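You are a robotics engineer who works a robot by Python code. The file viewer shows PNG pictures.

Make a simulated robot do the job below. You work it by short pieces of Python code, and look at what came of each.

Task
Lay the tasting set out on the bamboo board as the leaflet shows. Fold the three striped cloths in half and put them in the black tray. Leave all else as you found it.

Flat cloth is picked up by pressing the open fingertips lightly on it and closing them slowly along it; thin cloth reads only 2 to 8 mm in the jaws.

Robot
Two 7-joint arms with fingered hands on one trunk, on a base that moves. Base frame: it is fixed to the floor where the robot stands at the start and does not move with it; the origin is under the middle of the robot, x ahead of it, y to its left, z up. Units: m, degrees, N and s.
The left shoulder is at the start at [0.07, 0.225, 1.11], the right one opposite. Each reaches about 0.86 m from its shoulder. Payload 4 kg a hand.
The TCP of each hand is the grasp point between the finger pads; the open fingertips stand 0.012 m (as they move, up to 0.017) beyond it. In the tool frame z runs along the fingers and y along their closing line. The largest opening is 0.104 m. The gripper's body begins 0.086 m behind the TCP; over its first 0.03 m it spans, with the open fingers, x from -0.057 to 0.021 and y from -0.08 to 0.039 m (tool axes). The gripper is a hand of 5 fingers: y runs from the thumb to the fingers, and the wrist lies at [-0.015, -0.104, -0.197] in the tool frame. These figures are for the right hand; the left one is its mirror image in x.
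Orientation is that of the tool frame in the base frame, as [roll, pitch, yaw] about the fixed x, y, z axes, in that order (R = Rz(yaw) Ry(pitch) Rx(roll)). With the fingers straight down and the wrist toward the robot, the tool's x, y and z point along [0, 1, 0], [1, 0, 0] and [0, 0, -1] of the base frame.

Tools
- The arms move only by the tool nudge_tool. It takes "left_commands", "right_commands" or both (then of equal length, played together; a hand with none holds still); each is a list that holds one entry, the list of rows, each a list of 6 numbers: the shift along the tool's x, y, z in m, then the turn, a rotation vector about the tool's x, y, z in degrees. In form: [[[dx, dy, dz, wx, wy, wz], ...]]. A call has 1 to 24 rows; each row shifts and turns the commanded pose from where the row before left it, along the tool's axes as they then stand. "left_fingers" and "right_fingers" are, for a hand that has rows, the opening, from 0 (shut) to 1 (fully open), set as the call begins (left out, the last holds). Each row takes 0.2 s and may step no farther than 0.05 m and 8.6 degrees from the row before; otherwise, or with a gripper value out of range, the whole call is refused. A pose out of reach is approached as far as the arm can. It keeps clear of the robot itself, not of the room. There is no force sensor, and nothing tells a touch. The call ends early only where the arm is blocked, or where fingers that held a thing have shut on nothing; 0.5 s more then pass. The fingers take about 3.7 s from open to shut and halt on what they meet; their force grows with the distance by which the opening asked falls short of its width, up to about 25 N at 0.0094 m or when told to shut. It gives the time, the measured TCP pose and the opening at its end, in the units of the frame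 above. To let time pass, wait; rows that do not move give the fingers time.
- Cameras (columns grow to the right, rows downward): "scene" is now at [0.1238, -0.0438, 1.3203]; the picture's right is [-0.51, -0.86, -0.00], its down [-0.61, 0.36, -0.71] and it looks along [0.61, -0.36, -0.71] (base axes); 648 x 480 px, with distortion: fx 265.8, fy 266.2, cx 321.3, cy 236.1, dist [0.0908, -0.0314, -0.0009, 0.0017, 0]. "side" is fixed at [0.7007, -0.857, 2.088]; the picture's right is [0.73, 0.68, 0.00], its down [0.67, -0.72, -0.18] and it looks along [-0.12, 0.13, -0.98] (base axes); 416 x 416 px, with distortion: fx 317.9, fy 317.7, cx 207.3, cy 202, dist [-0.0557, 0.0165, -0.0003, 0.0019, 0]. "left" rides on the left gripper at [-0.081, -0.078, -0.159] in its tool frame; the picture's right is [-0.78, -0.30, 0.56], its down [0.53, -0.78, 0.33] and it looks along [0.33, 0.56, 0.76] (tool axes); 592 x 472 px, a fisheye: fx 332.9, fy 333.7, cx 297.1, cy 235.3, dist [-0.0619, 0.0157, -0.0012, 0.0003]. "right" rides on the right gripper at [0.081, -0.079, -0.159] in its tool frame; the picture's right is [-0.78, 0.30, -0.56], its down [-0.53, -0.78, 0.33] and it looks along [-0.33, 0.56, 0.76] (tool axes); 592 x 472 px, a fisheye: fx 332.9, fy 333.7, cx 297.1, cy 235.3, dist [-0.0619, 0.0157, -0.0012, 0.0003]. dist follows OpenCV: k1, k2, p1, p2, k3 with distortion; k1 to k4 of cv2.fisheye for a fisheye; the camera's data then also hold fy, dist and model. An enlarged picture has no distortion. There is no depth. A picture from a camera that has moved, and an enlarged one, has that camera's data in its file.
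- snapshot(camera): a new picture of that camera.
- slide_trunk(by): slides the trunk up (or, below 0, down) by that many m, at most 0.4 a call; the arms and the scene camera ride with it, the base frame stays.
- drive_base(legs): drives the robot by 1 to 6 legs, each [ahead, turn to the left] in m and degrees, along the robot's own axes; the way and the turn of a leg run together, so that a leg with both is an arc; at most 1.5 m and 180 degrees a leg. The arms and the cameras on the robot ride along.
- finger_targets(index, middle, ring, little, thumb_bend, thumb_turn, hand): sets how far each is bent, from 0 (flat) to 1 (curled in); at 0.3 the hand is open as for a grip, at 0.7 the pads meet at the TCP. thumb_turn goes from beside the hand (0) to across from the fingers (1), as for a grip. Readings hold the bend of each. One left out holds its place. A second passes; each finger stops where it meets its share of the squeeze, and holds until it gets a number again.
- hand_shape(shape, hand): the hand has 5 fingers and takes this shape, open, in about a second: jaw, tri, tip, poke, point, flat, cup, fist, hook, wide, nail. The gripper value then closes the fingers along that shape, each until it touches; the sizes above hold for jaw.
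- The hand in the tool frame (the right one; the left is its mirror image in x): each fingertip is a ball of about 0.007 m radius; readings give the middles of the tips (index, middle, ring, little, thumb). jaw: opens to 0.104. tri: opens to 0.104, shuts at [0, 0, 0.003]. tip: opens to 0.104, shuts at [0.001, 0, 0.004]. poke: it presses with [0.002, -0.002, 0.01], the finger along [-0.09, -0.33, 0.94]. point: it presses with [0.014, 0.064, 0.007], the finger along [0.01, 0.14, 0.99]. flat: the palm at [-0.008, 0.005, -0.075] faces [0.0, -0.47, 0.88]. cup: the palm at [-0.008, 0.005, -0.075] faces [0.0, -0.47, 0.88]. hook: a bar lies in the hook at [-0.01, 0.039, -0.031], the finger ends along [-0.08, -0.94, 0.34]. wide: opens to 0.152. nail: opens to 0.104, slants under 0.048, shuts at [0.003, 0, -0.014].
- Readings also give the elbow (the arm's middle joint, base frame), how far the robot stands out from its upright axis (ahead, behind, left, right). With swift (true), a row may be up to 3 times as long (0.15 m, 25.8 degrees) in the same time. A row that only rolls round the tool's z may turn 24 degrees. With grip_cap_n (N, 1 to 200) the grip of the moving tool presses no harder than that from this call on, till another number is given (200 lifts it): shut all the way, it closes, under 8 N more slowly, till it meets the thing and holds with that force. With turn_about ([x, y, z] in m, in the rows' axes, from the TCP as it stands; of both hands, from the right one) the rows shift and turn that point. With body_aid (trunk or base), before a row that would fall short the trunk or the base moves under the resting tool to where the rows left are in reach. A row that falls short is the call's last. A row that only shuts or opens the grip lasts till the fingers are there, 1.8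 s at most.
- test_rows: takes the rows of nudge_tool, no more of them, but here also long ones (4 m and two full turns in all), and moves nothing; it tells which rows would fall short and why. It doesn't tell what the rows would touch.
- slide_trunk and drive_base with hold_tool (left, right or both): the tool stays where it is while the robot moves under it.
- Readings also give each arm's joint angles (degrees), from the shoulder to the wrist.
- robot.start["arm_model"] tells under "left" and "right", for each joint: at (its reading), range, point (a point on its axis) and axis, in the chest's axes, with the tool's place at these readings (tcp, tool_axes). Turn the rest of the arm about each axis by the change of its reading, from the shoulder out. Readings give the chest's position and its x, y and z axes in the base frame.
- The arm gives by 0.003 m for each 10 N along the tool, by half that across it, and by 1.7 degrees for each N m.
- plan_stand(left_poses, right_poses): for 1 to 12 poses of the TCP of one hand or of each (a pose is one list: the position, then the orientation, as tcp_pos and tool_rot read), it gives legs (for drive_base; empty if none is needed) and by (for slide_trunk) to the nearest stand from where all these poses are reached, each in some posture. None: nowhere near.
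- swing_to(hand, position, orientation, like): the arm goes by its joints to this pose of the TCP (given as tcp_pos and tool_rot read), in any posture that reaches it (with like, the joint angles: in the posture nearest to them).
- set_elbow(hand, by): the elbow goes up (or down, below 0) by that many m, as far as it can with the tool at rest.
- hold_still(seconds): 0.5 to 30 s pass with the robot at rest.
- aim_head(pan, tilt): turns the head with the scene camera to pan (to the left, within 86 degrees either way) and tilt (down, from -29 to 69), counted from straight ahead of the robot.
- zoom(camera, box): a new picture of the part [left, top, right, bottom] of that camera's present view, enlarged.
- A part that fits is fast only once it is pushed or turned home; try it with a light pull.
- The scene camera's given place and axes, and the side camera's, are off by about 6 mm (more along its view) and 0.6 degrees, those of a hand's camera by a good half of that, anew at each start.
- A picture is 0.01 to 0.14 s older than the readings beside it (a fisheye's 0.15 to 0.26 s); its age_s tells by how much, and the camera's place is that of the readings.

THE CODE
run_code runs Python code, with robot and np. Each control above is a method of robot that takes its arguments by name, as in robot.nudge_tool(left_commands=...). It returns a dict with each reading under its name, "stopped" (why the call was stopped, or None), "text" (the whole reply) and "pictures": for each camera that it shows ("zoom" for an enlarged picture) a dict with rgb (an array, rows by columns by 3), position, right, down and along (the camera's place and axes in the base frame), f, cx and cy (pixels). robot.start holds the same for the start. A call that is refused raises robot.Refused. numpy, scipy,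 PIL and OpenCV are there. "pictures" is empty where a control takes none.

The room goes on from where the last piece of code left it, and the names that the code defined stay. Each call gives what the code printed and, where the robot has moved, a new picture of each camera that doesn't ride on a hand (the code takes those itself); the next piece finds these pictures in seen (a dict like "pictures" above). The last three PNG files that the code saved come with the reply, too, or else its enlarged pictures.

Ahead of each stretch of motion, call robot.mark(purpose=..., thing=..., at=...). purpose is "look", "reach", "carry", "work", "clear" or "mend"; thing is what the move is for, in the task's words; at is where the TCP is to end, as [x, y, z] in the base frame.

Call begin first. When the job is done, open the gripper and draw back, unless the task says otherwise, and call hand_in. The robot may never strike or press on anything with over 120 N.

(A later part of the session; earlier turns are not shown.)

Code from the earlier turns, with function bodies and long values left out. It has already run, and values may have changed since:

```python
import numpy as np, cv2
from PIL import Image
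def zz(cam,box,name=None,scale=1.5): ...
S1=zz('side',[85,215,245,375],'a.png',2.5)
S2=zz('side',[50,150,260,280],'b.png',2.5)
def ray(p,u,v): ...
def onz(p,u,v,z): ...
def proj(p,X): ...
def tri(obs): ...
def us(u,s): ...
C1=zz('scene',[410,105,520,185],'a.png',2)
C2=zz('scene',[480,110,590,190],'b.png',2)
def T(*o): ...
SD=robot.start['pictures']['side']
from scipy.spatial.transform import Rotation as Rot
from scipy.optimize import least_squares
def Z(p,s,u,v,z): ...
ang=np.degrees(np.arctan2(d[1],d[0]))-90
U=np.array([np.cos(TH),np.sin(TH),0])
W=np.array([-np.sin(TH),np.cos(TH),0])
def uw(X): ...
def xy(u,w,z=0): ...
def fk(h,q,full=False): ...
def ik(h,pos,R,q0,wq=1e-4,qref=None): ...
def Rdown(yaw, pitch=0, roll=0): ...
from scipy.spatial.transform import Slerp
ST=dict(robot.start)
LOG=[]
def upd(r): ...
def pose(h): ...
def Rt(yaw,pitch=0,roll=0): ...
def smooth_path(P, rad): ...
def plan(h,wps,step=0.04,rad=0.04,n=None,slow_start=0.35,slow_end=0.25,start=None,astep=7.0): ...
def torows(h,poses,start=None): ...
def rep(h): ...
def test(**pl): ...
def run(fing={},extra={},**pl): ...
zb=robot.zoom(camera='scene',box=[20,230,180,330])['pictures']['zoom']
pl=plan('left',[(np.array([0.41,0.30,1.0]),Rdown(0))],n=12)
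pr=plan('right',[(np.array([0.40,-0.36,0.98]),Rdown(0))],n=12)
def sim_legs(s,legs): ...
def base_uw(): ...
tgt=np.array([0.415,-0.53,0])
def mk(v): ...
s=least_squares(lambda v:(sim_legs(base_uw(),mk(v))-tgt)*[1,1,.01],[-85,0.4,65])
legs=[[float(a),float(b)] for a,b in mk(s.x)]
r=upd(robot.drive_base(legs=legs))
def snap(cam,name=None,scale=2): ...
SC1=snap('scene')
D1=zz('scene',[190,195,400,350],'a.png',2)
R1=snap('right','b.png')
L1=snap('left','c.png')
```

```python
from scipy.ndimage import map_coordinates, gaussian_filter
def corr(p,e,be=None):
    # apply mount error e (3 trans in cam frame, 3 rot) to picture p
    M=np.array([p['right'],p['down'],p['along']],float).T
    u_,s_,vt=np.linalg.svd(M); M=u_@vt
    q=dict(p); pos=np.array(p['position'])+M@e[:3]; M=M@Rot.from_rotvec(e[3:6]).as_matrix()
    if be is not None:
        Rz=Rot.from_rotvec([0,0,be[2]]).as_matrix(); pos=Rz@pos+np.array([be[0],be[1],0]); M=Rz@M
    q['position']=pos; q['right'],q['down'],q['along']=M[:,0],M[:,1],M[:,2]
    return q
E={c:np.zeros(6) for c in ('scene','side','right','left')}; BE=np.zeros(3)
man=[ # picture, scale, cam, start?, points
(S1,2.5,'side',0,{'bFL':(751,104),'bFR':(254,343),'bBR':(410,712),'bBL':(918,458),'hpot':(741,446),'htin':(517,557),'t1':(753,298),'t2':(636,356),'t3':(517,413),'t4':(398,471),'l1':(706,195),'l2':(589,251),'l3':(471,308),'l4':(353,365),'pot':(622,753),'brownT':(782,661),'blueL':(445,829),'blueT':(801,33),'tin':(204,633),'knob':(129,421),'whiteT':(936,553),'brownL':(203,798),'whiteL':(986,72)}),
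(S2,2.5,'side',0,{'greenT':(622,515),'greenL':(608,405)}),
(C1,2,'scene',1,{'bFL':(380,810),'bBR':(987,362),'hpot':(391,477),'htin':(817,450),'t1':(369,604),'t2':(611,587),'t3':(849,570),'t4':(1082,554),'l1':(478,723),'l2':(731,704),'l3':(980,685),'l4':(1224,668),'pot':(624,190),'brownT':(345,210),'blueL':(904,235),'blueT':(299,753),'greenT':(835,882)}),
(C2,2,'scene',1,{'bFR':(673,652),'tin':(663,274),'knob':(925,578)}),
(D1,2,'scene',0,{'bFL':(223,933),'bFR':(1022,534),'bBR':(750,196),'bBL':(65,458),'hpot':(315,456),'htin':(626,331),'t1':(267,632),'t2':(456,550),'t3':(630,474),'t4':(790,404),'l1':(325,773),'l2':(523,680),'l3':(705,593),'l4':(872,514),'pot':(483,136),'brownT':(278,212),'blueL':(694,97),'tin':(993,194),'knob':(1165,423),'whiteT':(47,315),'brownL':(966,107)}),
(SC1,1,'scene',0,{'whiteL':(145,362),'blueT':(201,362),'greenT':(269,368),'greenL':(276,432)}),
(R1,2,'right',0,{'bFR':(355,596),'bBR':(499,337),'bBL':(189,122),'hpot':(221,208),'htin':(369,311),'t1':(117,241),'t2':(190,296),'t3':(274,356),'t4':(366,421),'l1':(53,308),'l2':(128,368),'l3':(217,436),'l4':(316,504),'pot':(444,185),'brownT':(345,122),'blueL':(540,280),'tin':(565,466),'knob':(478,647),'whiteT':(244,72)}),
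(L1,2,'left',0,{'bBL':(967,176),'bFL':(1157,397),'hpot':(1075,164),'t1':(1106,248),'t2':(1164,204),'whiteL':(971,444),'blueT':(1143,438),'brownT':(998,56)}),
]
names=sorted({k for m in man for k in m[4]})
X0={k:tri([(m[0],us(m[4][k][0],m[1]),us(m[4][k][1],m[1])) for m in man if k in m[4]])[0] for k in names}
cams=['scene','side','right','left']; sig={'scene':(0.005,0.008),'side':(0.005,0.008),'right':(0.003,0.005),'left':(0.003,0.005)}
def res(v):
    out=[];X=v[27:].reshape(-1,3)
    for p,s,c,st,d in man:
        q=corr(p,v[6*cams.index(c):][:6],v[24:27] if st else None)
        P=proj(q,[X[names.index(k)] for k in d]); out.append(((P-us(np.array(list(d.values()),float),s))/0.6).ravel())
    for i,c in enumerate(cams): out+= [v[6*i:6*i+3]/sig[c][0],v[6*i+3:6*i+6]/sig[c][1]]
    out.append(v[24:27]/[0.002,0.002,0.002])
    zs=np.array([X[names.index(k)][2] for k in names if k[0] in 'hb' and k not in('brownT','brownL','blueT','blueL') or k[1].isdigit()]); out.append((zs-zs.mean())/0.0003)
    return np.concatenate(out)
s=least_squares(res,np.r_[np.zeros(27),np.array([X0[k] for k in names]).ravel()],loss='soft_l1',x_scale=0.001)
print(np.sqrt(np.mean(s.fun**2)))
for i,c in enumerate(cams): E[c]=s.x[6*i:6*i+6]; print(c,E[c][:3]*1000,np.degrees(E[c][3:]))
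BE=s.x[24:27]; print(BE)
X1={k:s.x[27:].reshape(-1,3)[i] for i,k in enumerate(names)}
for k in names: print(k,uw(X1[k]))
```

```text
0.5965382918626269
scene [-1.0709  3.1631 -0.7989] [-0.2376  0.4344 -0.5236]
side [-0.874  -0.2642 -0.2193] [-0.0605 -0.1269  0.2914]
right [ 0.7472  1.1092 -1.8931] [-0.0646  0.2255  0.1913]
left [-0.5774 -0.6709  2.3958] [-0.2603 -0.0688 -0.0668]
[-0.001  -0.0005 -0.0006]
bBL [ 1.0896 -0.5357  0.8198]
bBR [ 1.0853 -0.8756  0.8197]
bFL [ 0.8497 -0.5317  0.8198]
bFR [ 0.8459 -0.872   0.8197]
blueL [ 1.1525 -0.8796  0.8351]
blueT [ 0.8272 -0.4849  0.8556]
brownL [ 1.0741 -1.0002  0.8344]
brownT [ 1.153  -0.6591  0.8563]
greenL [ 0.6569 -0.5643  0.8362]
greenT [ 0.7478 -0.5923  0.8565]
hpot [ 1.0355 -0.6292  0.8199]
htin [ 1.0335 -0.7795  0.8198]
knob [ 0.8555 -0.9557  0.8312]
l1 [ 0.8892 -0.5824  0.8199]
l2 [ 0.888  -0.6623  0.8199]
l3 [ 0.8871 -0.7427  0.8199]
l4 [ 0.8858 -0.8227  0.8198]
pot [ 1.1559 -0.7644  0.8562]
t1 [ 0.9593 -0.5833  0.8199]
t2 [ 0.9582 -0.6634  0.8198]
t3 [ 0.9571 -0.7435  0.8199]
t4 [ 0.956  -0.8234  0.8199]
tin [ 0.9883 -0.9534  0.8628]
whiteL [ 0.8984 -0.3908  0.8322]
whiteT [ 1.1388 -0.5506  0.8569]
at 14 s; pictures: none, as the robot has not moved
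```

```python
VIEWS=[]
def addview(p,cam,tag,start=0):
    q=dict(p); q['cam']=cam; q['tag']=tag; q['start']=start; VIEWS.append(q); return q
def zoom_at(cam,X,half,name=None,scale=1.5,base=None):
    base=snap(cam) if base is None else base
    c=proj(corr(base,E[cam]),X)[0]; H,Wd=base['rgb'].shape[:2]; hv=half*H/Wd
    l=int(np.clip(c[0]-half,0,Wd-2*half)); t=int(np.clip(c[1]-hv,0,H-2*hv))
    z=dict(zz(cam,[l,t,int(l+2*half),int(t+2*hv)],name,scale)); z['cam']=cam; z['start']=0
    return z
# keep sharp views of the untouched scene from this stand
V0={}
for k in ['tin','pot','knob','whiteT','brownT','blueL','brownL','whiteL','blueT','greenT','greenL']:
    V0[k]=[zoom_at('scene',X1[k],54,base=SC1),zoom_at('side',X1[k],35,base=SD)]
for k in ['tin','pot','knob','whiteT','brownT','blueL']: V0[k].append(zoom_at('right',X1[k],60,base=R1))
for k in ['whiteL','blueT']: V0[k].append(zoom_at('left',X1[k],60,base=L1))
for a,b in [('hpot','t1'),('htin','t4'),('l1','l2'),('l3','l4'),('t2','t3')]:
    c=(X1[a]+X1[b])/2
    addview(zoom_at('scene',c,54,base=SC1),'scene','b'); addview(zoom_at('side',c,35,base=SD),'side','b'); addview(zoom_at('right',c,75,base=R1),'right','b')
addview(zoom_at('left',X1['t1'],75,base=L1),'left','b')
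addview(C1,'scene','b',1)
robot.mark(purpose='reach',thing='tin of the tasting set',at=[float(x) for x in X1['tin']+[0,0,-0.022]])
r=upd(robot.hand_shape(shape='tri',hand='right')); print(r['right_fingertips'],r['right_bend'])
pr=plan('right',[(X1['tin']+[0,0,0.05],Rt(20))]); t=test(right=pr)
if 'fall short' not in t['text']:
    run(right=pr,fing={'right':0.78}); print(ST['right_fingertips'],ST['right_bend'])
R2=snap('right','a.png'); zoom_at('scene',X1['tin']+[0,0,0.03],70,'b.png')
```

```text
[[0.0086, 0.0582, 0.0038], [-0.0089, 0.0595, 0.0038], [-0.0248, -0.0071, -0.0517], [-0.0367, -0.0101, -0.0566], [-0.0001, -0.0594, 0.0016]] [0.31, 0.3, 0.93, 0.93, 0.3, 0.97]
every row is in reach
right fingertips at the last pose, as now bent (base frame): [[0.639, -1.237, 0.91], [0.639, -1.255, 0.909], [0.573, -1.269, 0.966], [0.571, -1.281, 0.97], [0.522, -1.243, 0.911]]
right tcp [ 0.9883 -0.9537  0.9125] yaw 20.0 z [ 0.0004  0.0039 -1.    ] gap 0.081 elbow [ 0.6244 -1.0542  1.254 ] q [-59.7, 115.5, 32.7, 89.6, 112.9, -24.7, -11.9] t 17.2 stopped None
   err mm [-0.  -0.3 -0.3] rows 9
[[0.0089, 0.0466, 0.0044], [-0.0091, 0.0473, 0.0037], [-0.0251, -0.0075, -0.056], [-0.0354, -0.0077, -0.0618], [0.0005, -0.0496, 0.0026]] [0.39, 0.39, 0.95, 0.96, 0.39, 0.98]
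at 17 s; pictures: scene, side, a.png, b.png
```

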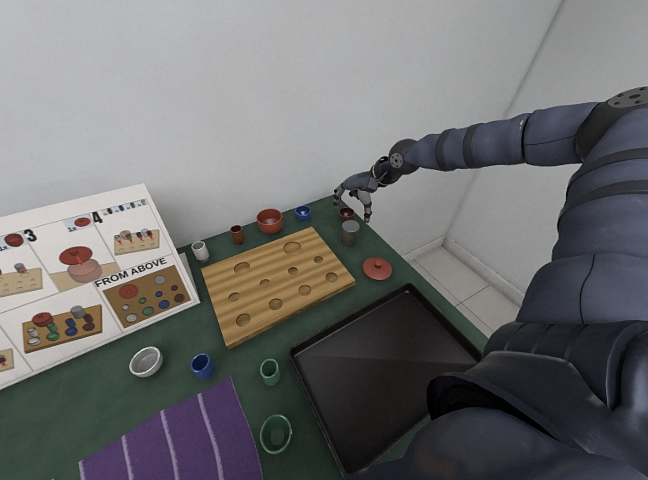

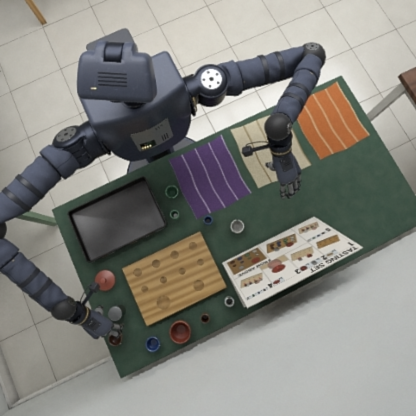

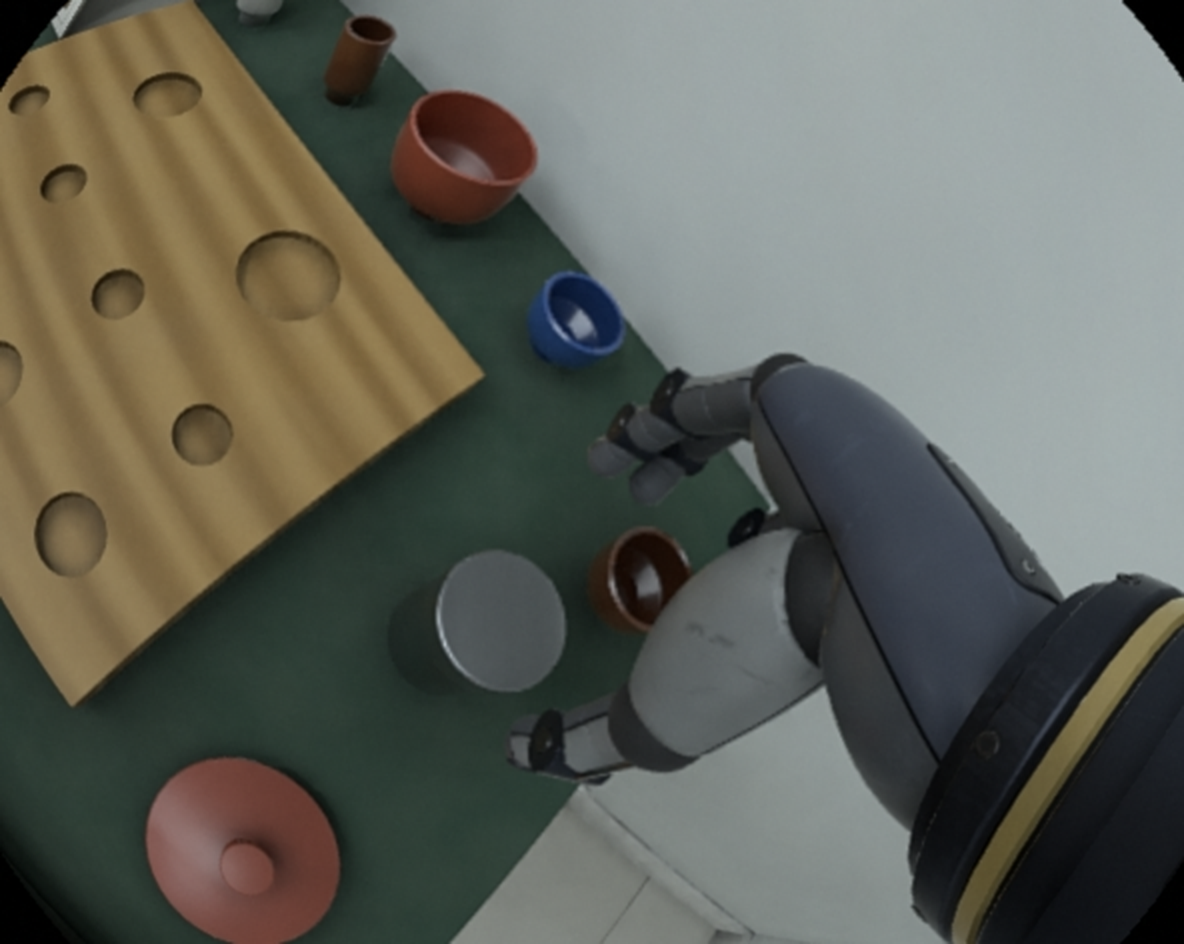

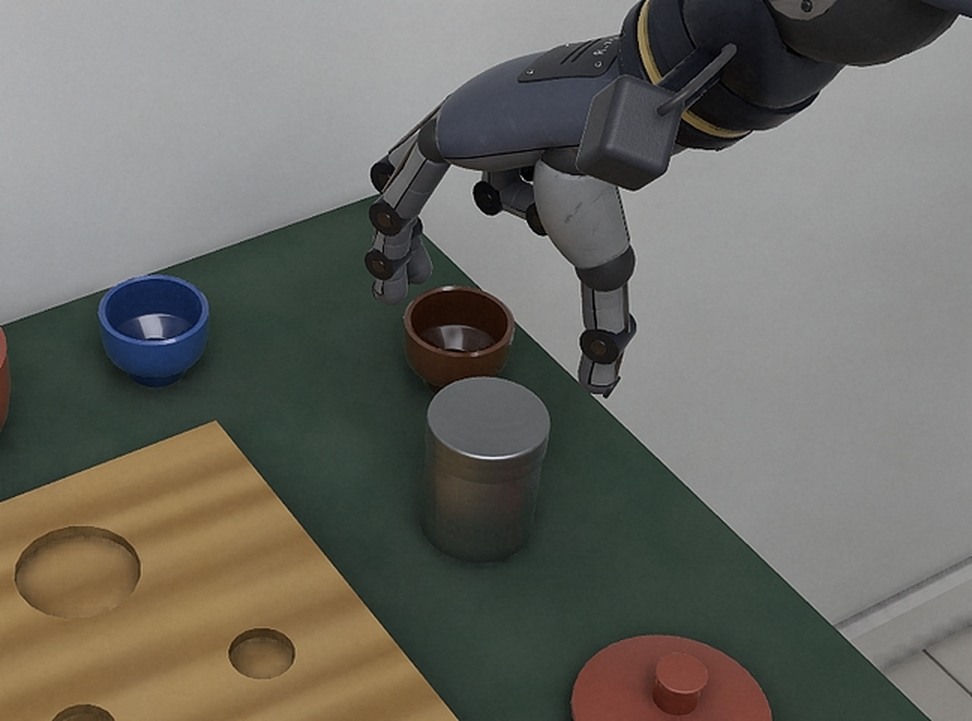

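```python
for k in ['tin','pot','knob','brownT','blueL']: V0[k].append(zoom_at('right',X1[k],90,base=R2))
for a,b in [('hpot','t2'),('htin','t3'),('l4','t4')]: addview(zoom_at('right',(X1[a]+X1[b])/2,100,base=R2),'right','b')
def cv_(p): return corr(p,E[p['cam']],BE if p.get('start') else None)
def circ(c,r,th,R=None):
    P=np.stack([r*np.cos(th),r*np.sin(th),0*th],-1)
    return np.array(c)+(P if R is None else P@R.T)
def edges(p,c,r,rng=0.002,n=72,R=None,thr=2.0,sgn=0):
    q=cv_(p); th=np.linspace(0,2*np.pi,n,endpoint=False)
    if '_g' not in p: p['_g']=gaussian_filter(p['rgb'].astype(float),(1,1,0))
    g=p['_g']; H,Wd=g.shape[:2]
    a=proj(q,circ(c,r,th,R)); t=proj(q,circ(c,r,th+0.01,R))-a; t/=np.linalg.norm(t,axis=1,keepdims=True)
    nr=np.stack([t[:,1],-t[:,0]],-1); nr*=np.sign(((a-a.mean(0))*nr).sum(1))[:,None]
    k=max(2.5,rng*q['f']/np.linalg.norm(c-q['position'])); s=np.arange(-k,k+.01,0.25); out=[]
    for i in range(n):
        if not(k+2<a[i,0]<Wd-k-2 and k+2<a[i,1]<H-k-2): continue
        pr=0
        for o in (-1.5,0,1.5):
            xy_=a[i]+s[:,None]*nr[i]+o*t[i]
            pr=pr+np.stack([map_coordinates(g[...,ch],[xy_[:,1],xy_[:,0]],order=1) for ch in range(3)],-1)/3
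        d=np.gradient(pr,axis=0)*4
        m=np.linalg.norm(d,axis=1) if sgn==0 else sgn*d.sum(1)/1.7
        m=gaussian_filter(m,2); j=np.argmax(m)
        if m[j]>thr and 1<j<len(s)-2: out.append(a[i]+s[j]*nr[i])
    return np.array(out).reshape(-1,2)
def cres(q,nrm,c,r):
    # distance (px) of normalised rays to a level circle
    d=nrm[:,:1]*q['right']+nrm[:,1:]*q['down']+q['along']; o=q['position']
    t=(c[2]-o[2])/d[:,2]; P=o+d*t[:,None]-c; rho=np.hypot(P[:,0],P[:,1]); e=P/rho[:,None]
    tg=np.stack([-e[:,1],e[:,0],0*rho],-1); dn=d/np.linalg.norm(d,axis=1,keepdims=True)
    m=np.cross(tg,dn); m/=np.linalg.norm(m,axis=1,keepdims=True)
    return (rho-r)*np.abs((e*m).sum(1))   # metres across the ray
def norm_(p,uv):
    d=ray(p,uv[:,0],uv[:,1]); M=np.array([p['right'],p['down'],p['along']]).T; c=np.linalg.solve(M,d.T).T; return c[:,:2]/c[:,2:]
RAD={'hpot':0.0225,'htin':0.028,'tin':0.0275,'pot':0.043,'knob':0.0105}
for i in '1234': RAD['t'+i]=0.014; RAD['l'+i]=0.017
for c in ('white','green','blue','brown'): RAD[c+'T']=0.018; RAD[c+'L']=0.028
HOLES=['hpot','htin']+[a+i for a in 'tl' for i in '1234']
def draw(p,items,s=1.5,pts=None):
    q=cv_(p); im=cv2.resize(p['rgb'],None,fx=s,fy=s,interpolation=cv2.INTER_CUBIC); th=np.linspace(0,2*np.pi,40,endpoint=False)
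    for it in items:
        for a in proj(q,circ(it[0],it[1],th,it[2] if len(it)>2 else None)):
            if abs(a).max()<3000: cv2.circle(im,(int((a[0]+.5)*s*8-4),int((a[1]+.5)*s*8-4)),9,(255,255,0),-1,cv2.LINE_AA,3)
    if pts is not None:
        for a in pts: cv2.circle(im,(int((a[0]+.5)*s*8-4),int((a[1]+.5)*s*8-4)),9,(255,0,255),-1,cv2.LINE_AA,3)
    return im
def mosaic(ims,name,cols=3,size=(480,380)):
    out=np.zeros((size[1]*((len(ims)+cols-1)//cols),size[0]*cols,3),np.uint8)
    for i,im in enumerate(ims):
        f=min(size[0]/im.shape[1],size[1]/im.shape[0]); m=cv2.resize(im,(int(im.shape[1]*f),int(im.shape[0]*f)),interpolation=cv2.INTER_AREA)
        out[(i//cols)*size[1]:][:m.shape[0],(i%cols)*size[0]:(i%cols)*size[0]+m.shape[1]]=m
    Image.fromarray(out).save(name)
X=dict(X1)
def bundle(keys,rng,extra=[]):
    global BE
    obs=[]
    for k in keys:
        for p in (VIEWS if k in HOLES else V0[k]):
            q=cv_(p); c=proj(q,X[k])[0]; H,Wd=p['rgb'].shape[:2]
            if not(0<c[0]<Wd and 0<c[1]<H) or k in p.get('skip',()): continue
            e=edges(p,X[k],RAD[k],rng,n=48,sgn=1 if k in HOLES else 0,thr=1.5)
            if len(e)>15: obs.append((p,k,norm_(p,e),np.linalg.norm(X[k]-q['position'])/q['f']))
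    hk=[k for k in keys if k in HOLES]
    def f(v):
        out=[]; Xs=v[27:].reshape(-1,4); cache={}
        for p,k,nm,px in obs:
            if id(p) not in cache: cache[id(p)]=corr(p,v[6*cams.index(p['cam']):][:6],v[24:27] if p.get('start') else None)
            x=Xs[keys.index(k)]; out.append(cres(cache[id(p)],nm,x[:3],x[3])/(1.5*np.hypot(px,0.0003)))
        for i,c in enumerate(cams): out+= [v[6*i:6*i+3]/sig[c][0],v[6*i+3:6*i+6]/sig[c][1]]
        out.append(v[24:27]/0.002)
        zs=np.array([Xs[keys.index(k)][2] for k in hk]); out.append((zs-zs.mean())/0.0001)
        return np.concatenate(out)
    s=least_squares(f,np.r_[np.concatenate([E[c] for c in cams]),BE,np.array([np.r_[X[k],RAD[k]] for k in keys]).ravel()],loss='soft_l1',f_scale=1.0,x_scale=0.001,max_nfev=15)
    for i,c in enumerate(cams): E[c]=s.x[6*i:6*i+6]
    BE=s.x[24:27]
    for i,k in enumerate(keys): X[k]=s.x[27+4*i:][:3]; RAD[k]=s.x[30+4*i]
    print('rms',np.sqrt(np.mean(s.fun**2)),len(obs))
PIECES=['tin','pot','knob','whiteT','brownT','blueL','brownL','whiteL','blueT','greenT','greenL']
bundle(HOLES,0.003); bundle(HOLES,0.0015)
for c in cams: print(c,E[c][:3]*1000,np.degrees(E[c][3:]))
for k in HOLES: print(k,uw(X[k]),round(RAD[k],4))
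mosaic([draw(p,[(X[k],RAD[k]) for k in HOLES]) for p in VIEWS if p['cam']!='side'][:15],'a.png',cols=4,size=(400,310))
mosaic([draw(p,[(X[k],RAD[k])]) for k in ['tin','pot','knob'] for p in V0[k]],'b.png',cols=4,size=(400,310))
```

```text
rms 0.24507426971913024 126
rms 0.12340551382520287 136
scene [ 1.8618  4.0786 -2.6822] [-0.2509  0.5135 -0.4242]
side [-0.4738  0.1228 -5.4739] [-0.0325 -0.2138  0.4167]
right [4.1401 3.2143 0.3912] [-0.2801 -0.1089  0.2773]
left [ 0.5094 -1.4018  2.9792] [-0.1652 -0.0881  0.1816]
hpot [ 1.036  -0.6321  0.8161] 0.0215
htin [ 1.0336 -0.7834  0.8161] 0.0265
t1 [ 0.9591 -0.5855  0.8162] 0.0135
t2 [ 0.9578 -0.6662  0.8161] 0.0135
t3 [ 0.9566 -0.7469  0.8161] 0.0135
t4 [ 0.9554 -0.8276  0.8161] 0.0135
l1 [ 0.8886 -0.5844  0.8162] 0.0165
l2 [ 0.8873 -0.6652  0.8162] 0.0165
l3 [ 0.8861 -0.7459  0.8161] 0.0165
l4 [ 0.8848 -0.8266  0.8161] 0.0165
at 17 s; pictures: a.png, b.png
```

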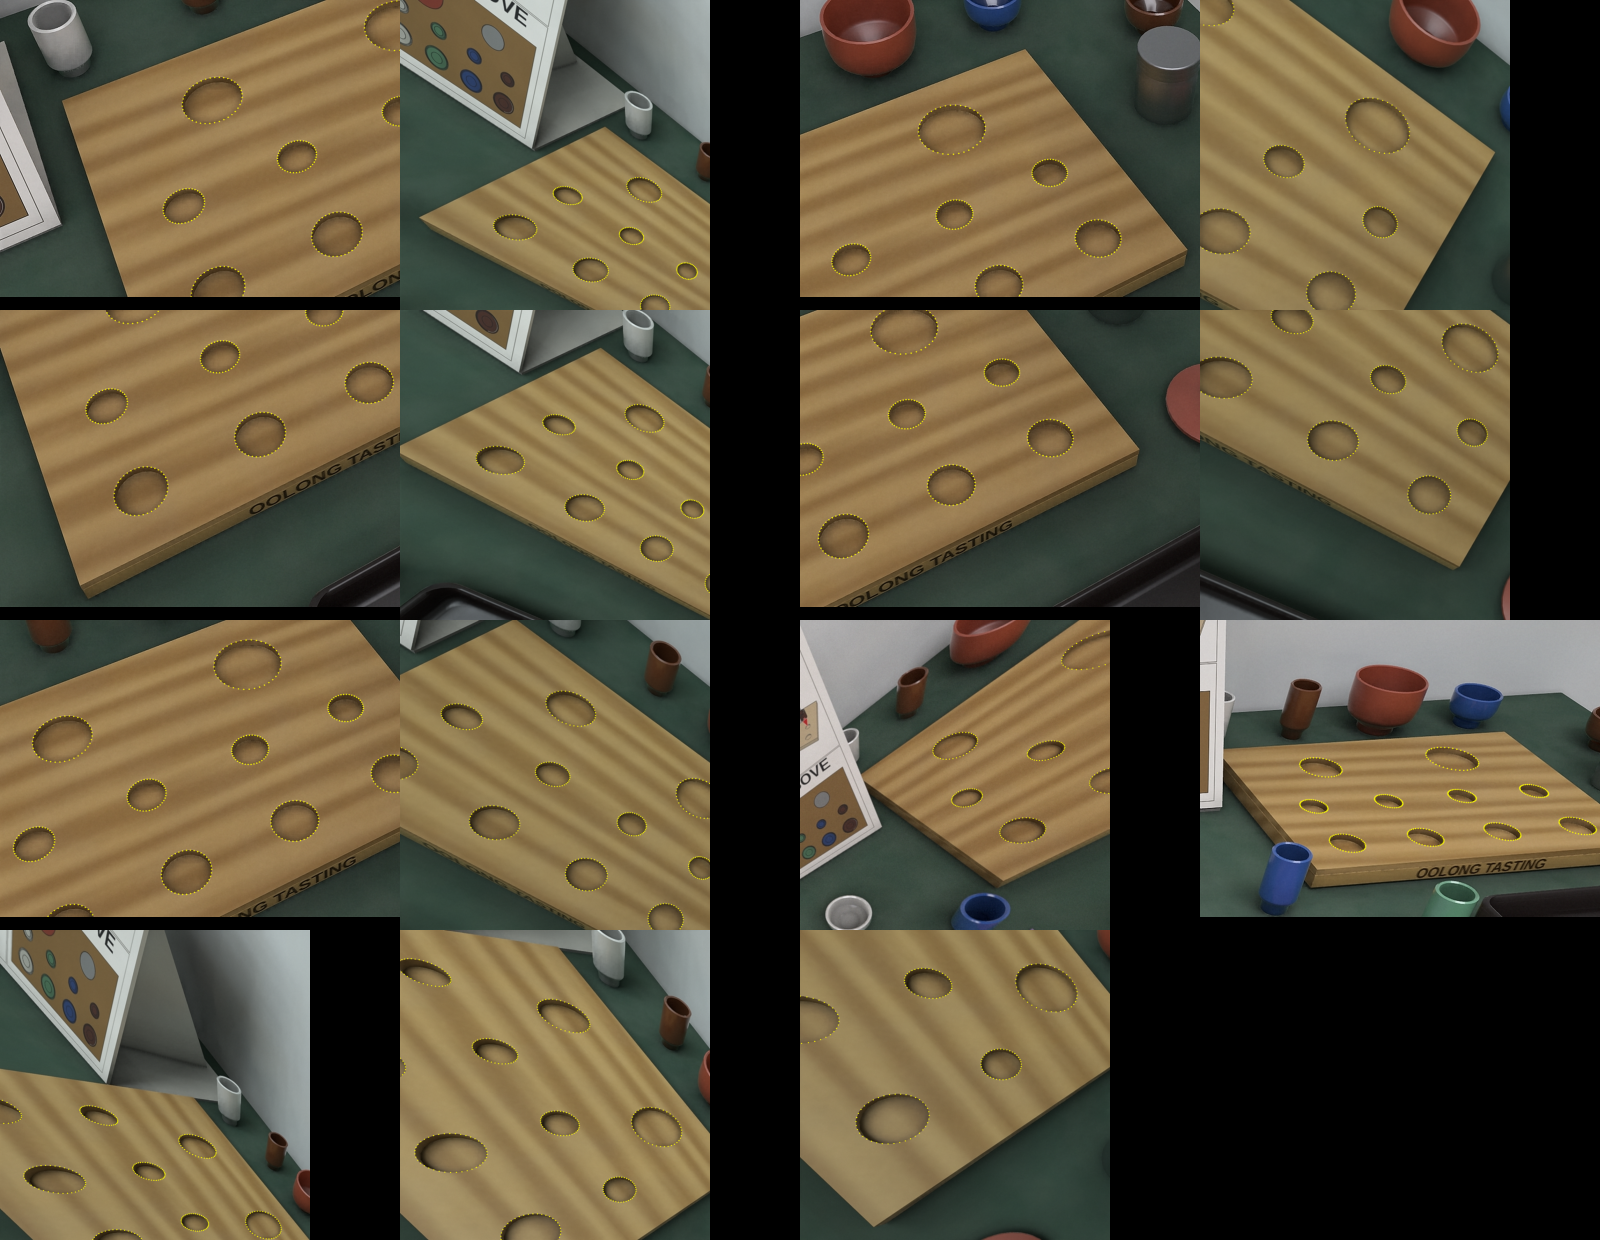

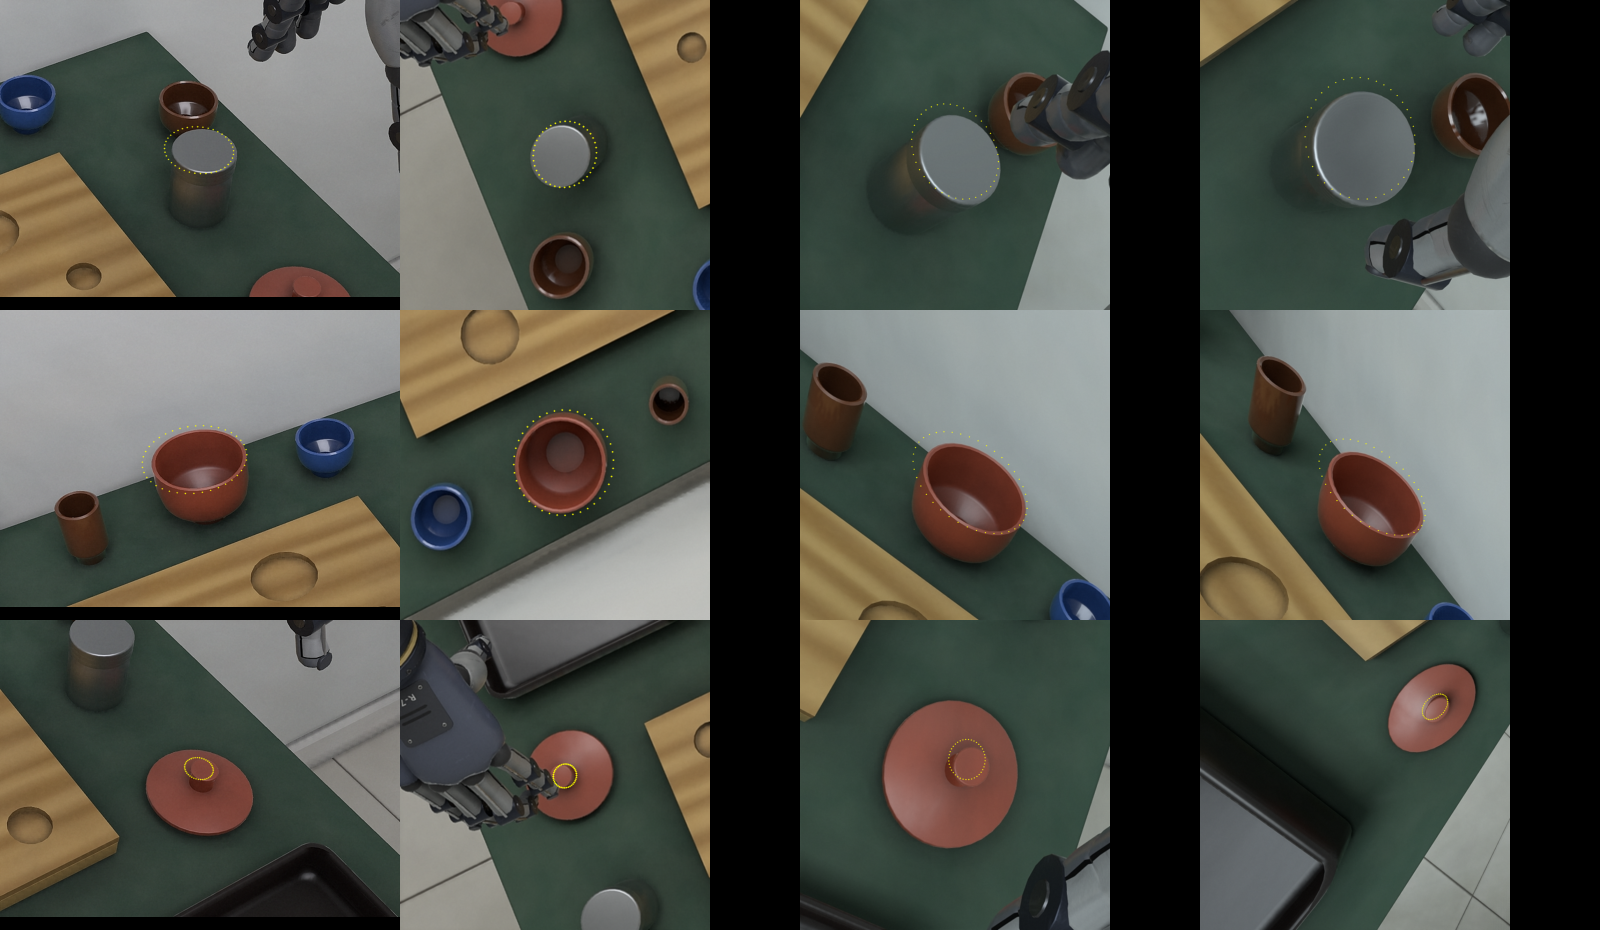

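```python
def tips(h):
    p,R=pose(h); return p+np.array(ST[h+'_fingertips'])@R.T
def drawsph(im,q,cs,r,s,col):
    for c in cs:
        d=c-q['position']; d/=np.linalg.norm(d); a=np.cross(d,[0,0,1.]); a/=np.linalg.norm(a); b=np.cross(d,a)
        th=np.linspace(0,2*np.pi,30,endpoint=False)
        for u in proj(q,c+r*(np.cos(th)[:,None]*a+np.sin(th)[:,None]*b)):
            if abs(u).max()<3000: cv2.circle(im,(int((u[0]+.5)*s*8-4),int((u[1]+.5)*s*8-4)),10,col,-1,cv2.LINE_AA,3)
Eman={c:s.x[6*i:6*i+6] for i,c in enumerate(cams)}
tp=tips('right'); ims=[]
for cam,hf,cs in [('right',50,tp[:2].mean(0)),('right',50,tp[4]),('scene',54,pose('right')[0])]:
    z=zoom_at(cam,cs,hf); sc=1.5 if cam=='right' else 4
    im=cv2.resize(z['rgb'],None,fx=sc,fy=sc,interpolation=cv2.INTER_CUBIC)
    im=np.clip(im*1.5,0,255).astype(np.uint8)
    drawsph(im,corr(z,E[cam]),tp[[0,1,4]],0.007,sc,(255,255,0)); drawsph(im,corr(z,Eman[cam]),tp[[0,1,4]],0.007,sc,(255,0,255))
    if cam=='scene': im=im[600:1400,700:1900]
    ims.append(im)
mosaic(ims[:2],'a.png',2,(708,708)); Image.fromarray(ims[2]).save('b.png')
print(ST['chest position'],ST['robot x, y, heading'],seen['scene']['position'],SC1['position'],seen['scene']['along'],SC1['along'])
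```

```text
[0.199, -0.6491, 1.1917] [0.1982, -0.6482, -21.4] [ 0.2984 -0.7348  1.4017] [ 0.2988 -0.7344  1.4011] [ 0.4365 -0.5576 -0.7061] [ 0.4362 -0.5579 -0.706 ]
at 17 s; pictures: a.png, b.png
```

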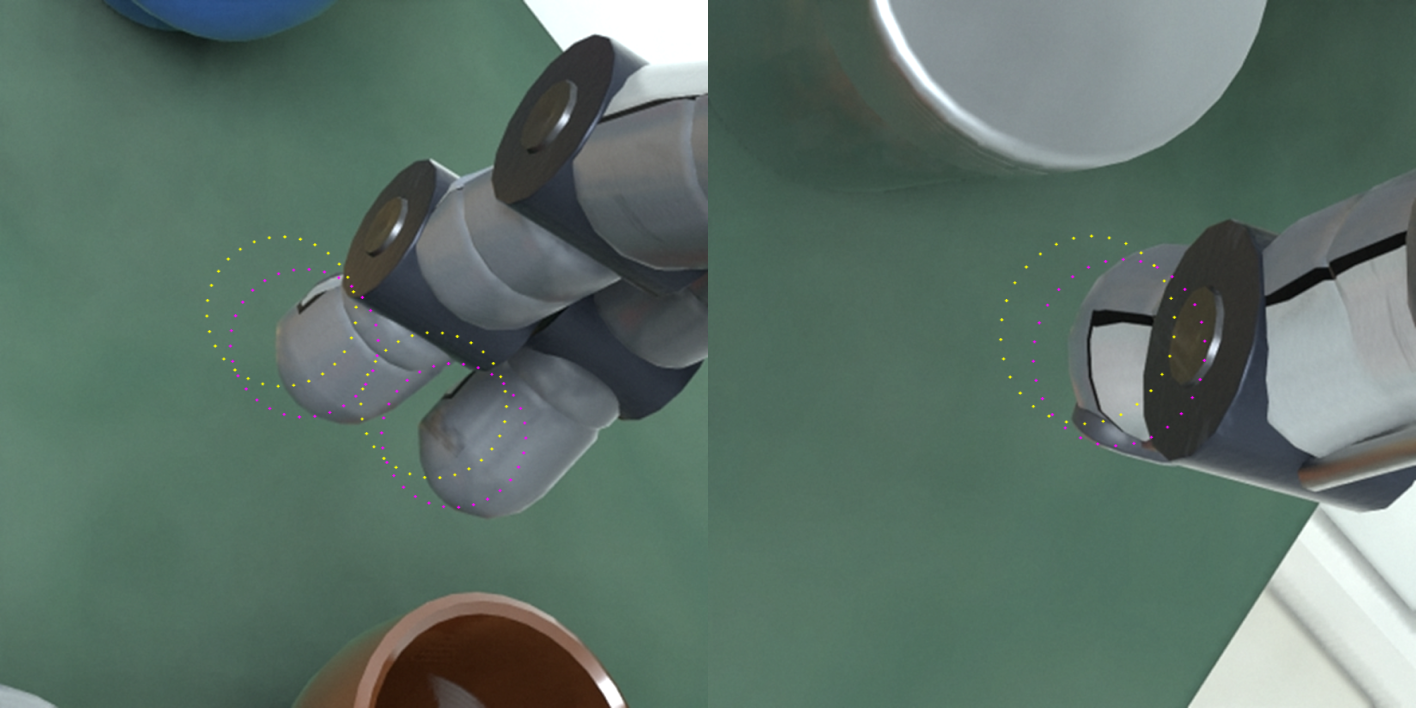

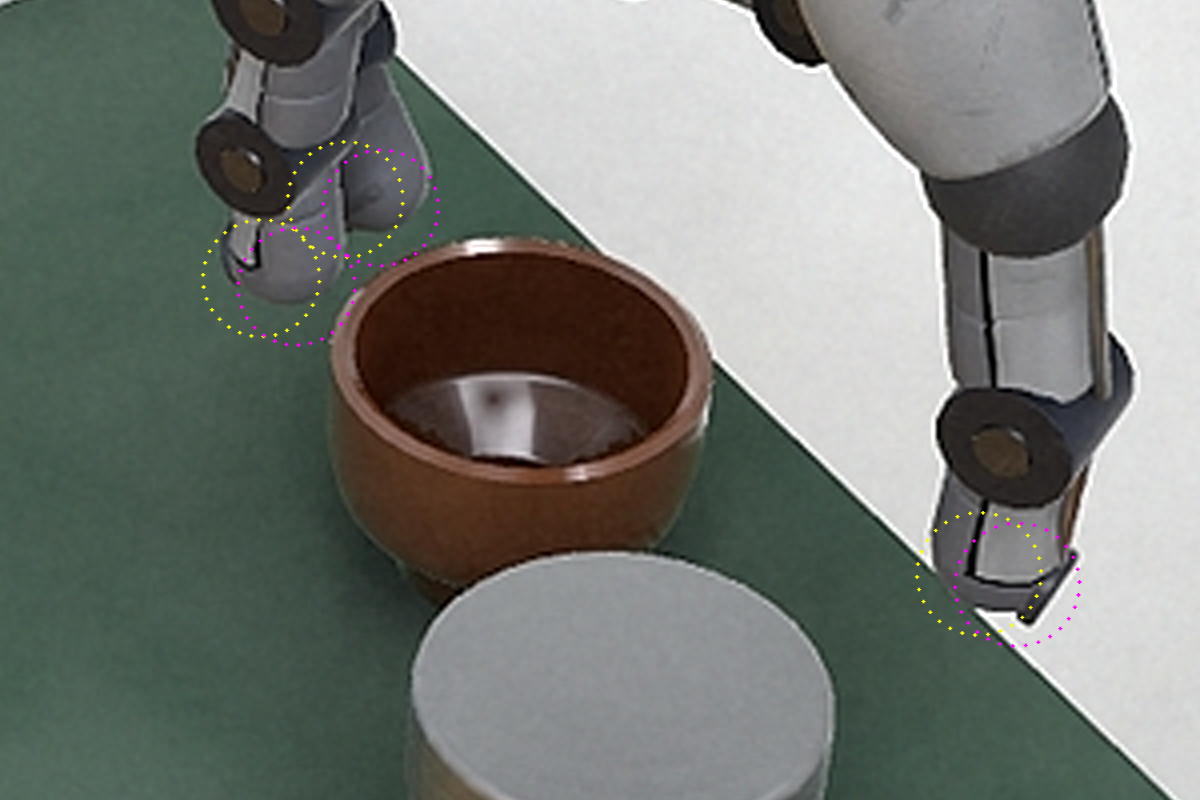

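```python
for k in PIECES+['bFL','bFR','bBL','bBR']:
    X[k]=tri([(corr(m[0],E[m[2]],BE if m[3] else None),us(m[4][k][0],m[1]),us(m[4][k][1],m[1])) for m in man if k in m[4]])[0]
RAD.update(tin=0.0255,pot=0.039,knob=0.0095)
for c in ('white','green','blue','brown'): RAD[c+'T']=0.017; RAD[c+'L']=0.026
def fitc(views,c,r,rngs=(0.002,0.0012,0.0008),fixr=False,fixz=False,sgn=0):
    c=np.array(c); c0=c.copy(); r0=r
    for rng in rngs:
        obs=[(cv_(p),norm_(p,e)) for p in views for e in [edges(p,c,r,rng,sgn=sgn)] if len(e)>8]
        def f(v): return np.concatenate([cres(q,nm,v[:3],v[3])/0.0002 for q,nm in obs]+[[(v[3]-r0)/(1e-6 if fixr else 0.003),(v[2]-c0[2])/(1e-6 if fixz else 0.005)]])
        s=least_squares(f,np.r_[c,r],loss='cauchy',x_scale=0.001); c=s.x[:3]; r=s.x[3]
    return c,r,np.median(np.abs(s.fun))*0.2
for k in PIECES:
    X[k],RAD[k],e=fitc(V0[k],X[k],RAD[k]); print(k,uw(X[k]),round(RAD[k],4),round(e,2), uw(X[k]-X1[k]))
def crop(p,items,c,half):
    q=cv_(p); a=proj(q,c)[0]; hp=half*q['f']/np.dot(c-q['position'],q['along']); s=200/hp
    im=draw(p,items,s); im=cv2.copyMakeBorder(im,400,400,400,400,0); x,y=int(a[0]*s)+400,int(a[1]*s)+400
    return im[y-200:y+200,x-200:x+200]
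mosaic([crop(p,[(X[k],RAD[k])],X[k]-[0,0,.015],0.055) for k in ['tin','pot','knob'] for p in V0[k]],'a.png',cols=4,size=(400,400))
mosaic([crop(p,[(X[k],RAD[k])],X[k]-[0,0,.015],0.045) for k in PIECES[3:] for p in V0[k][:2]],'b.png',cols=4,size=(330,330))
```

```text
tin [ 0.9881 -0.959   0.8592] 0.0259 0.13 [-0.0002 -0.0055 -0.0036]
pot [ 1.1571 -0.7685  0.8526] 0.0392 0.11 [ 0.0012 -0.0041 -0.0036]
knob [ 0.8541 -0.9608  0.8278] 0.0102 0.18 [-0.0014 -0.0051 -0.0034]
whiteT [ 1.1408 -0.5529  0.8527] 0.0172 0.02 [ 0.002  -0.0023 -0.0042]
brownT [ 1.1542 -0.6623  0.8526] 0.017 0.11 [ 0.0012 -0.0033 -0.0038]
blueL [ 1.1534 -0.8847  0.8315] 0.0262 0.08 [ 0.0009 -0.005  -0.0036]
brownL [ 1.0734 -1.0059  0.8312] 0.0262 0.13 [-0.0007 -0.0057 -0.0032]
whiteL [ 0.8981 -0.3915  0.8271] 0.0264 0.02 [-0.0003 -0.0007 -0.0051]
blueT [ 0.8254 -0.4857  0.8527] 0.0171 0.07 [-0.0018 -0.0008 -0.0029]
greenT [ 0.7462 -0.5942  0.8529] 0.0171 0.01 [-0.0017 -0.0019 -0.0035]
greenL [ 0.6543 -0.5652  0.8311] 0.0262 0.06 [-0.0026 -0.0009 -0.005 ]
at 17 s; pictures: a.png, b.png
```

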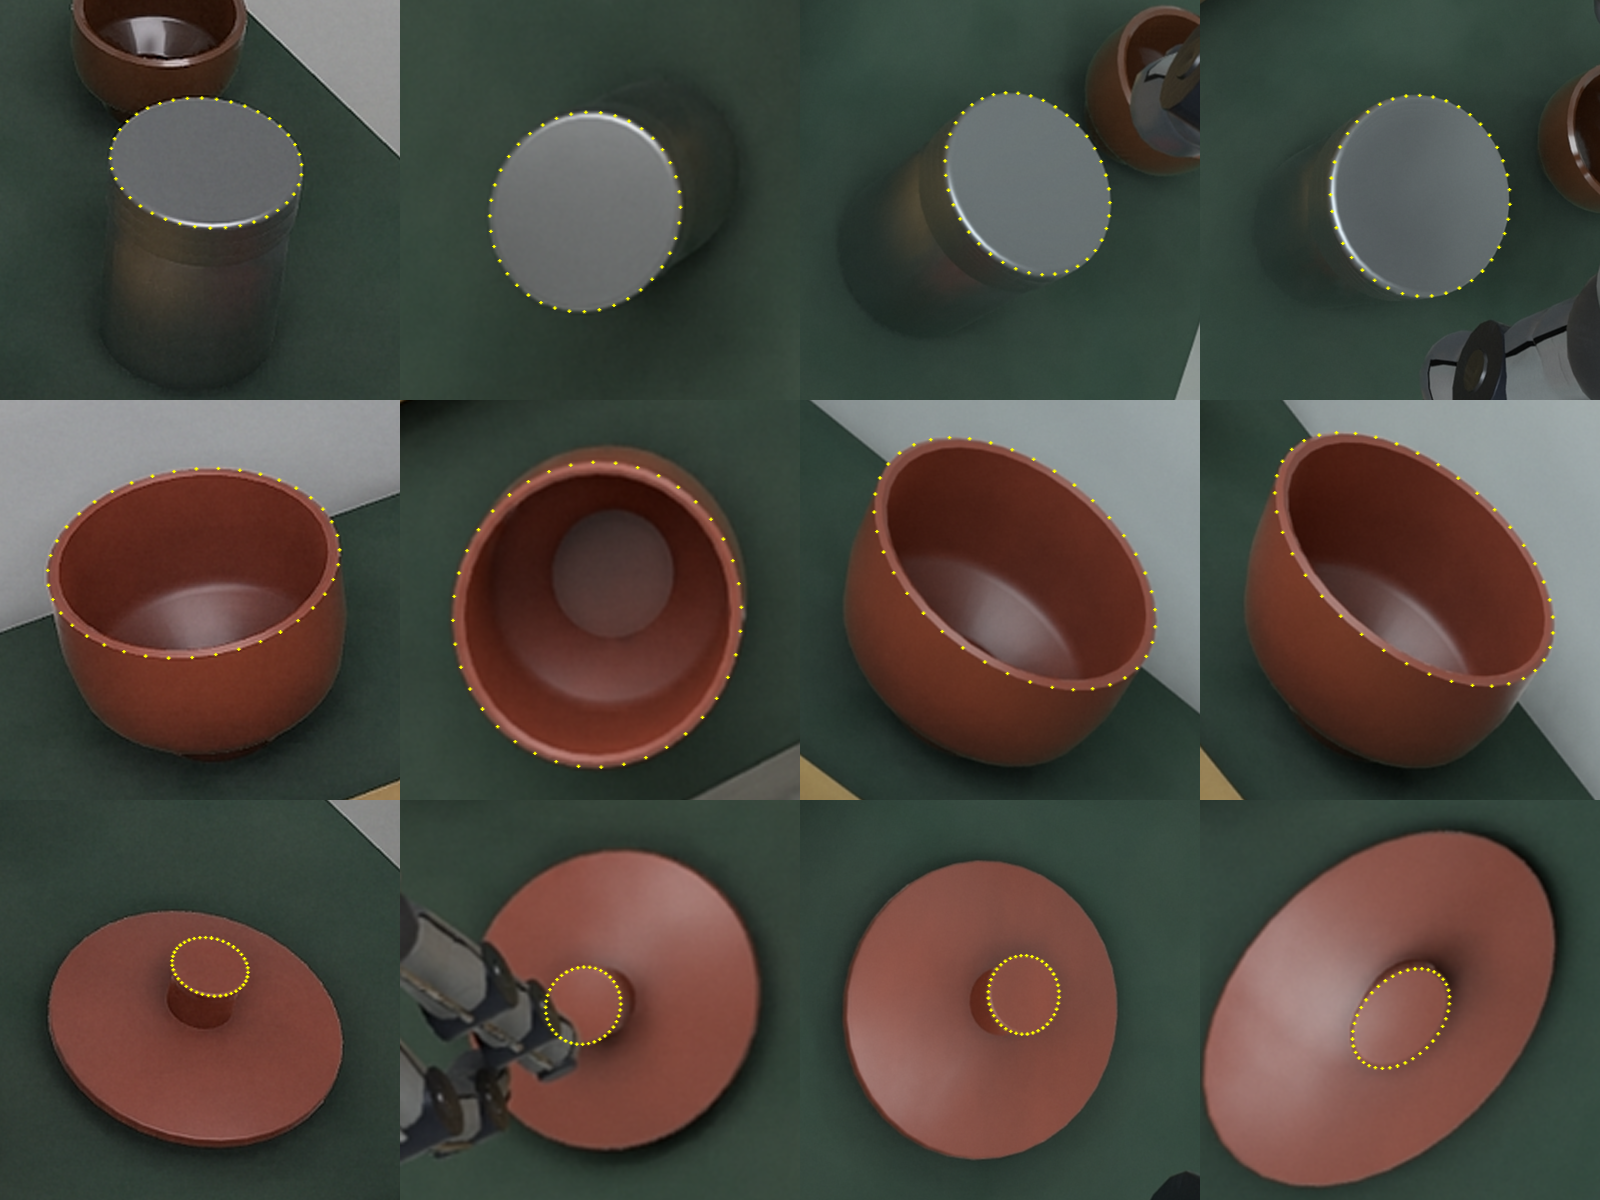

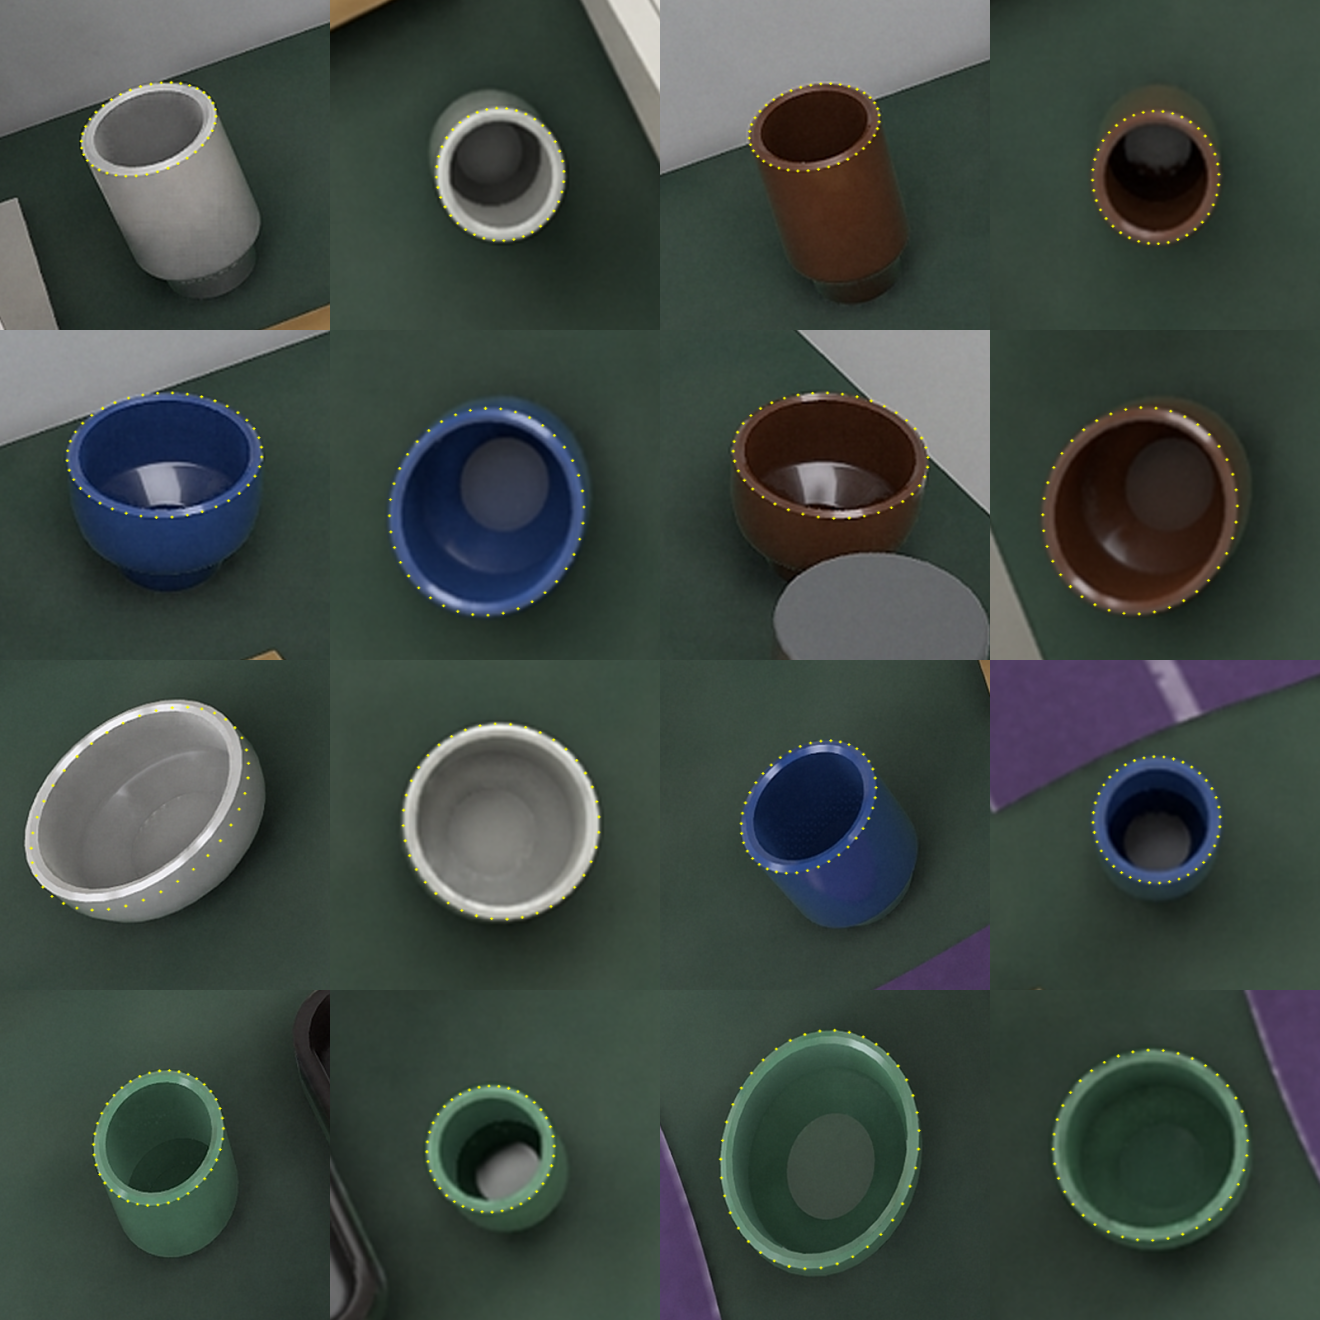

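```python
X['whiteL'],RAD['whiteL'],e=fitc(V0['whiteL'],X['whiteL']+[0,0,0.004],0.0262); print(uw(X['whiteL']),RAD['whiteL'])
c1=dict(C1,cam='scene',start=1); c2=dict(C2,cam='scene',start=1); d1=dict(D1,cam='scene',start=0)
def z_on_axis(p,s,u,v,c):
    q=cv_(p); d=ray(q,us(u,s),us(v,s)); o=q['position']; t=((c-o)[:2]@d[:2])/(d[:2]@d[:2]); P=o+t*d; return P[2],np.linalg.norm((P-c)[:2])
print('board bottom',z_on_axis(c1,2,359,868,X['bFL']),z_on_axis(c2,2,637,711,X['bFR']),z_on_axis(d1,2,238,952,X['bFL']),z_on_axis(d1,2,1017,561,X['bFR']),uw(X['bFL']),uw(X['bFR']))
ZTm=0.7958
ims=[]
for k,r in [('brownT',.012),('blueT',.012),('pot',.020),('blueL',.015)]:
    ims.append(crop(c1,[(X[k],RAD[k]),(np.r_[X[k][:2],ZTm],r)],np.r_[X[k][:2],0.82],0.05))
ims.append(crop(c2,[(X['tin'],RAD['tin']),(np.r_[X['tin'][:2],ZTm],0.025)],np.r_[X['tin'][:2],0.825],0.055))
ims.append(crop(c2,[(X['knob'],RAD['knob']),(np.r_[X['knob'][:2],ZTm],0.034),(np.r_[X['knob'][:2],ZTm+0.008],0.039)],np.r_[X['knob'][:2],0.81],0.06))
for k in ['hpot','l2']: ims.append(crop(c1,[(X[k],RAD[k]),(X[k]-[0,0,0.006],RAD[k])],X[k],0.03))
for k in ['l2','t3']: ims.append(crop(VIEWS[12],[(X[k],RAD[k]),(X[k]-[0,0,0.006],RAD[k])],X[k],0.025))
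ims.append(crop(V0['whiteT'][0],[(np.r_[X['whiteT'][:2],ZTm],0.012)],np.r_[X['whiteT'][:2],0.81],0.03))
ims.append(crop(V0['tin'][0],[(np.r_[X['tin'][:2],ZTm],0.025)],np.r_[X['tin'][:2],0.81],0.04))
mosaic([np.clip(i*1.4,0,255).astype(np.uint8) for i in ims],'a.png',4,(400,400))
```

```text
[ 0.8982 -0.392   0.8316] 0.026238147316479953
board bottom (np.float64(0.7967834625946739), np.float64(0.0007292832606612718)) (np.float64(0.7961364226910469), np.float64(0.0008726822600125519)) (np.float64(0.7974111611225156), np.float64(0.00154367068445211)) (np.float64(0.7953826036979786), np.float64(0.0006060575995837879)) [ 0.8492 -0.533   0.8153] [ 0.8446 -0.876   0.816 ]
at 17 s; pictures: a.png
```

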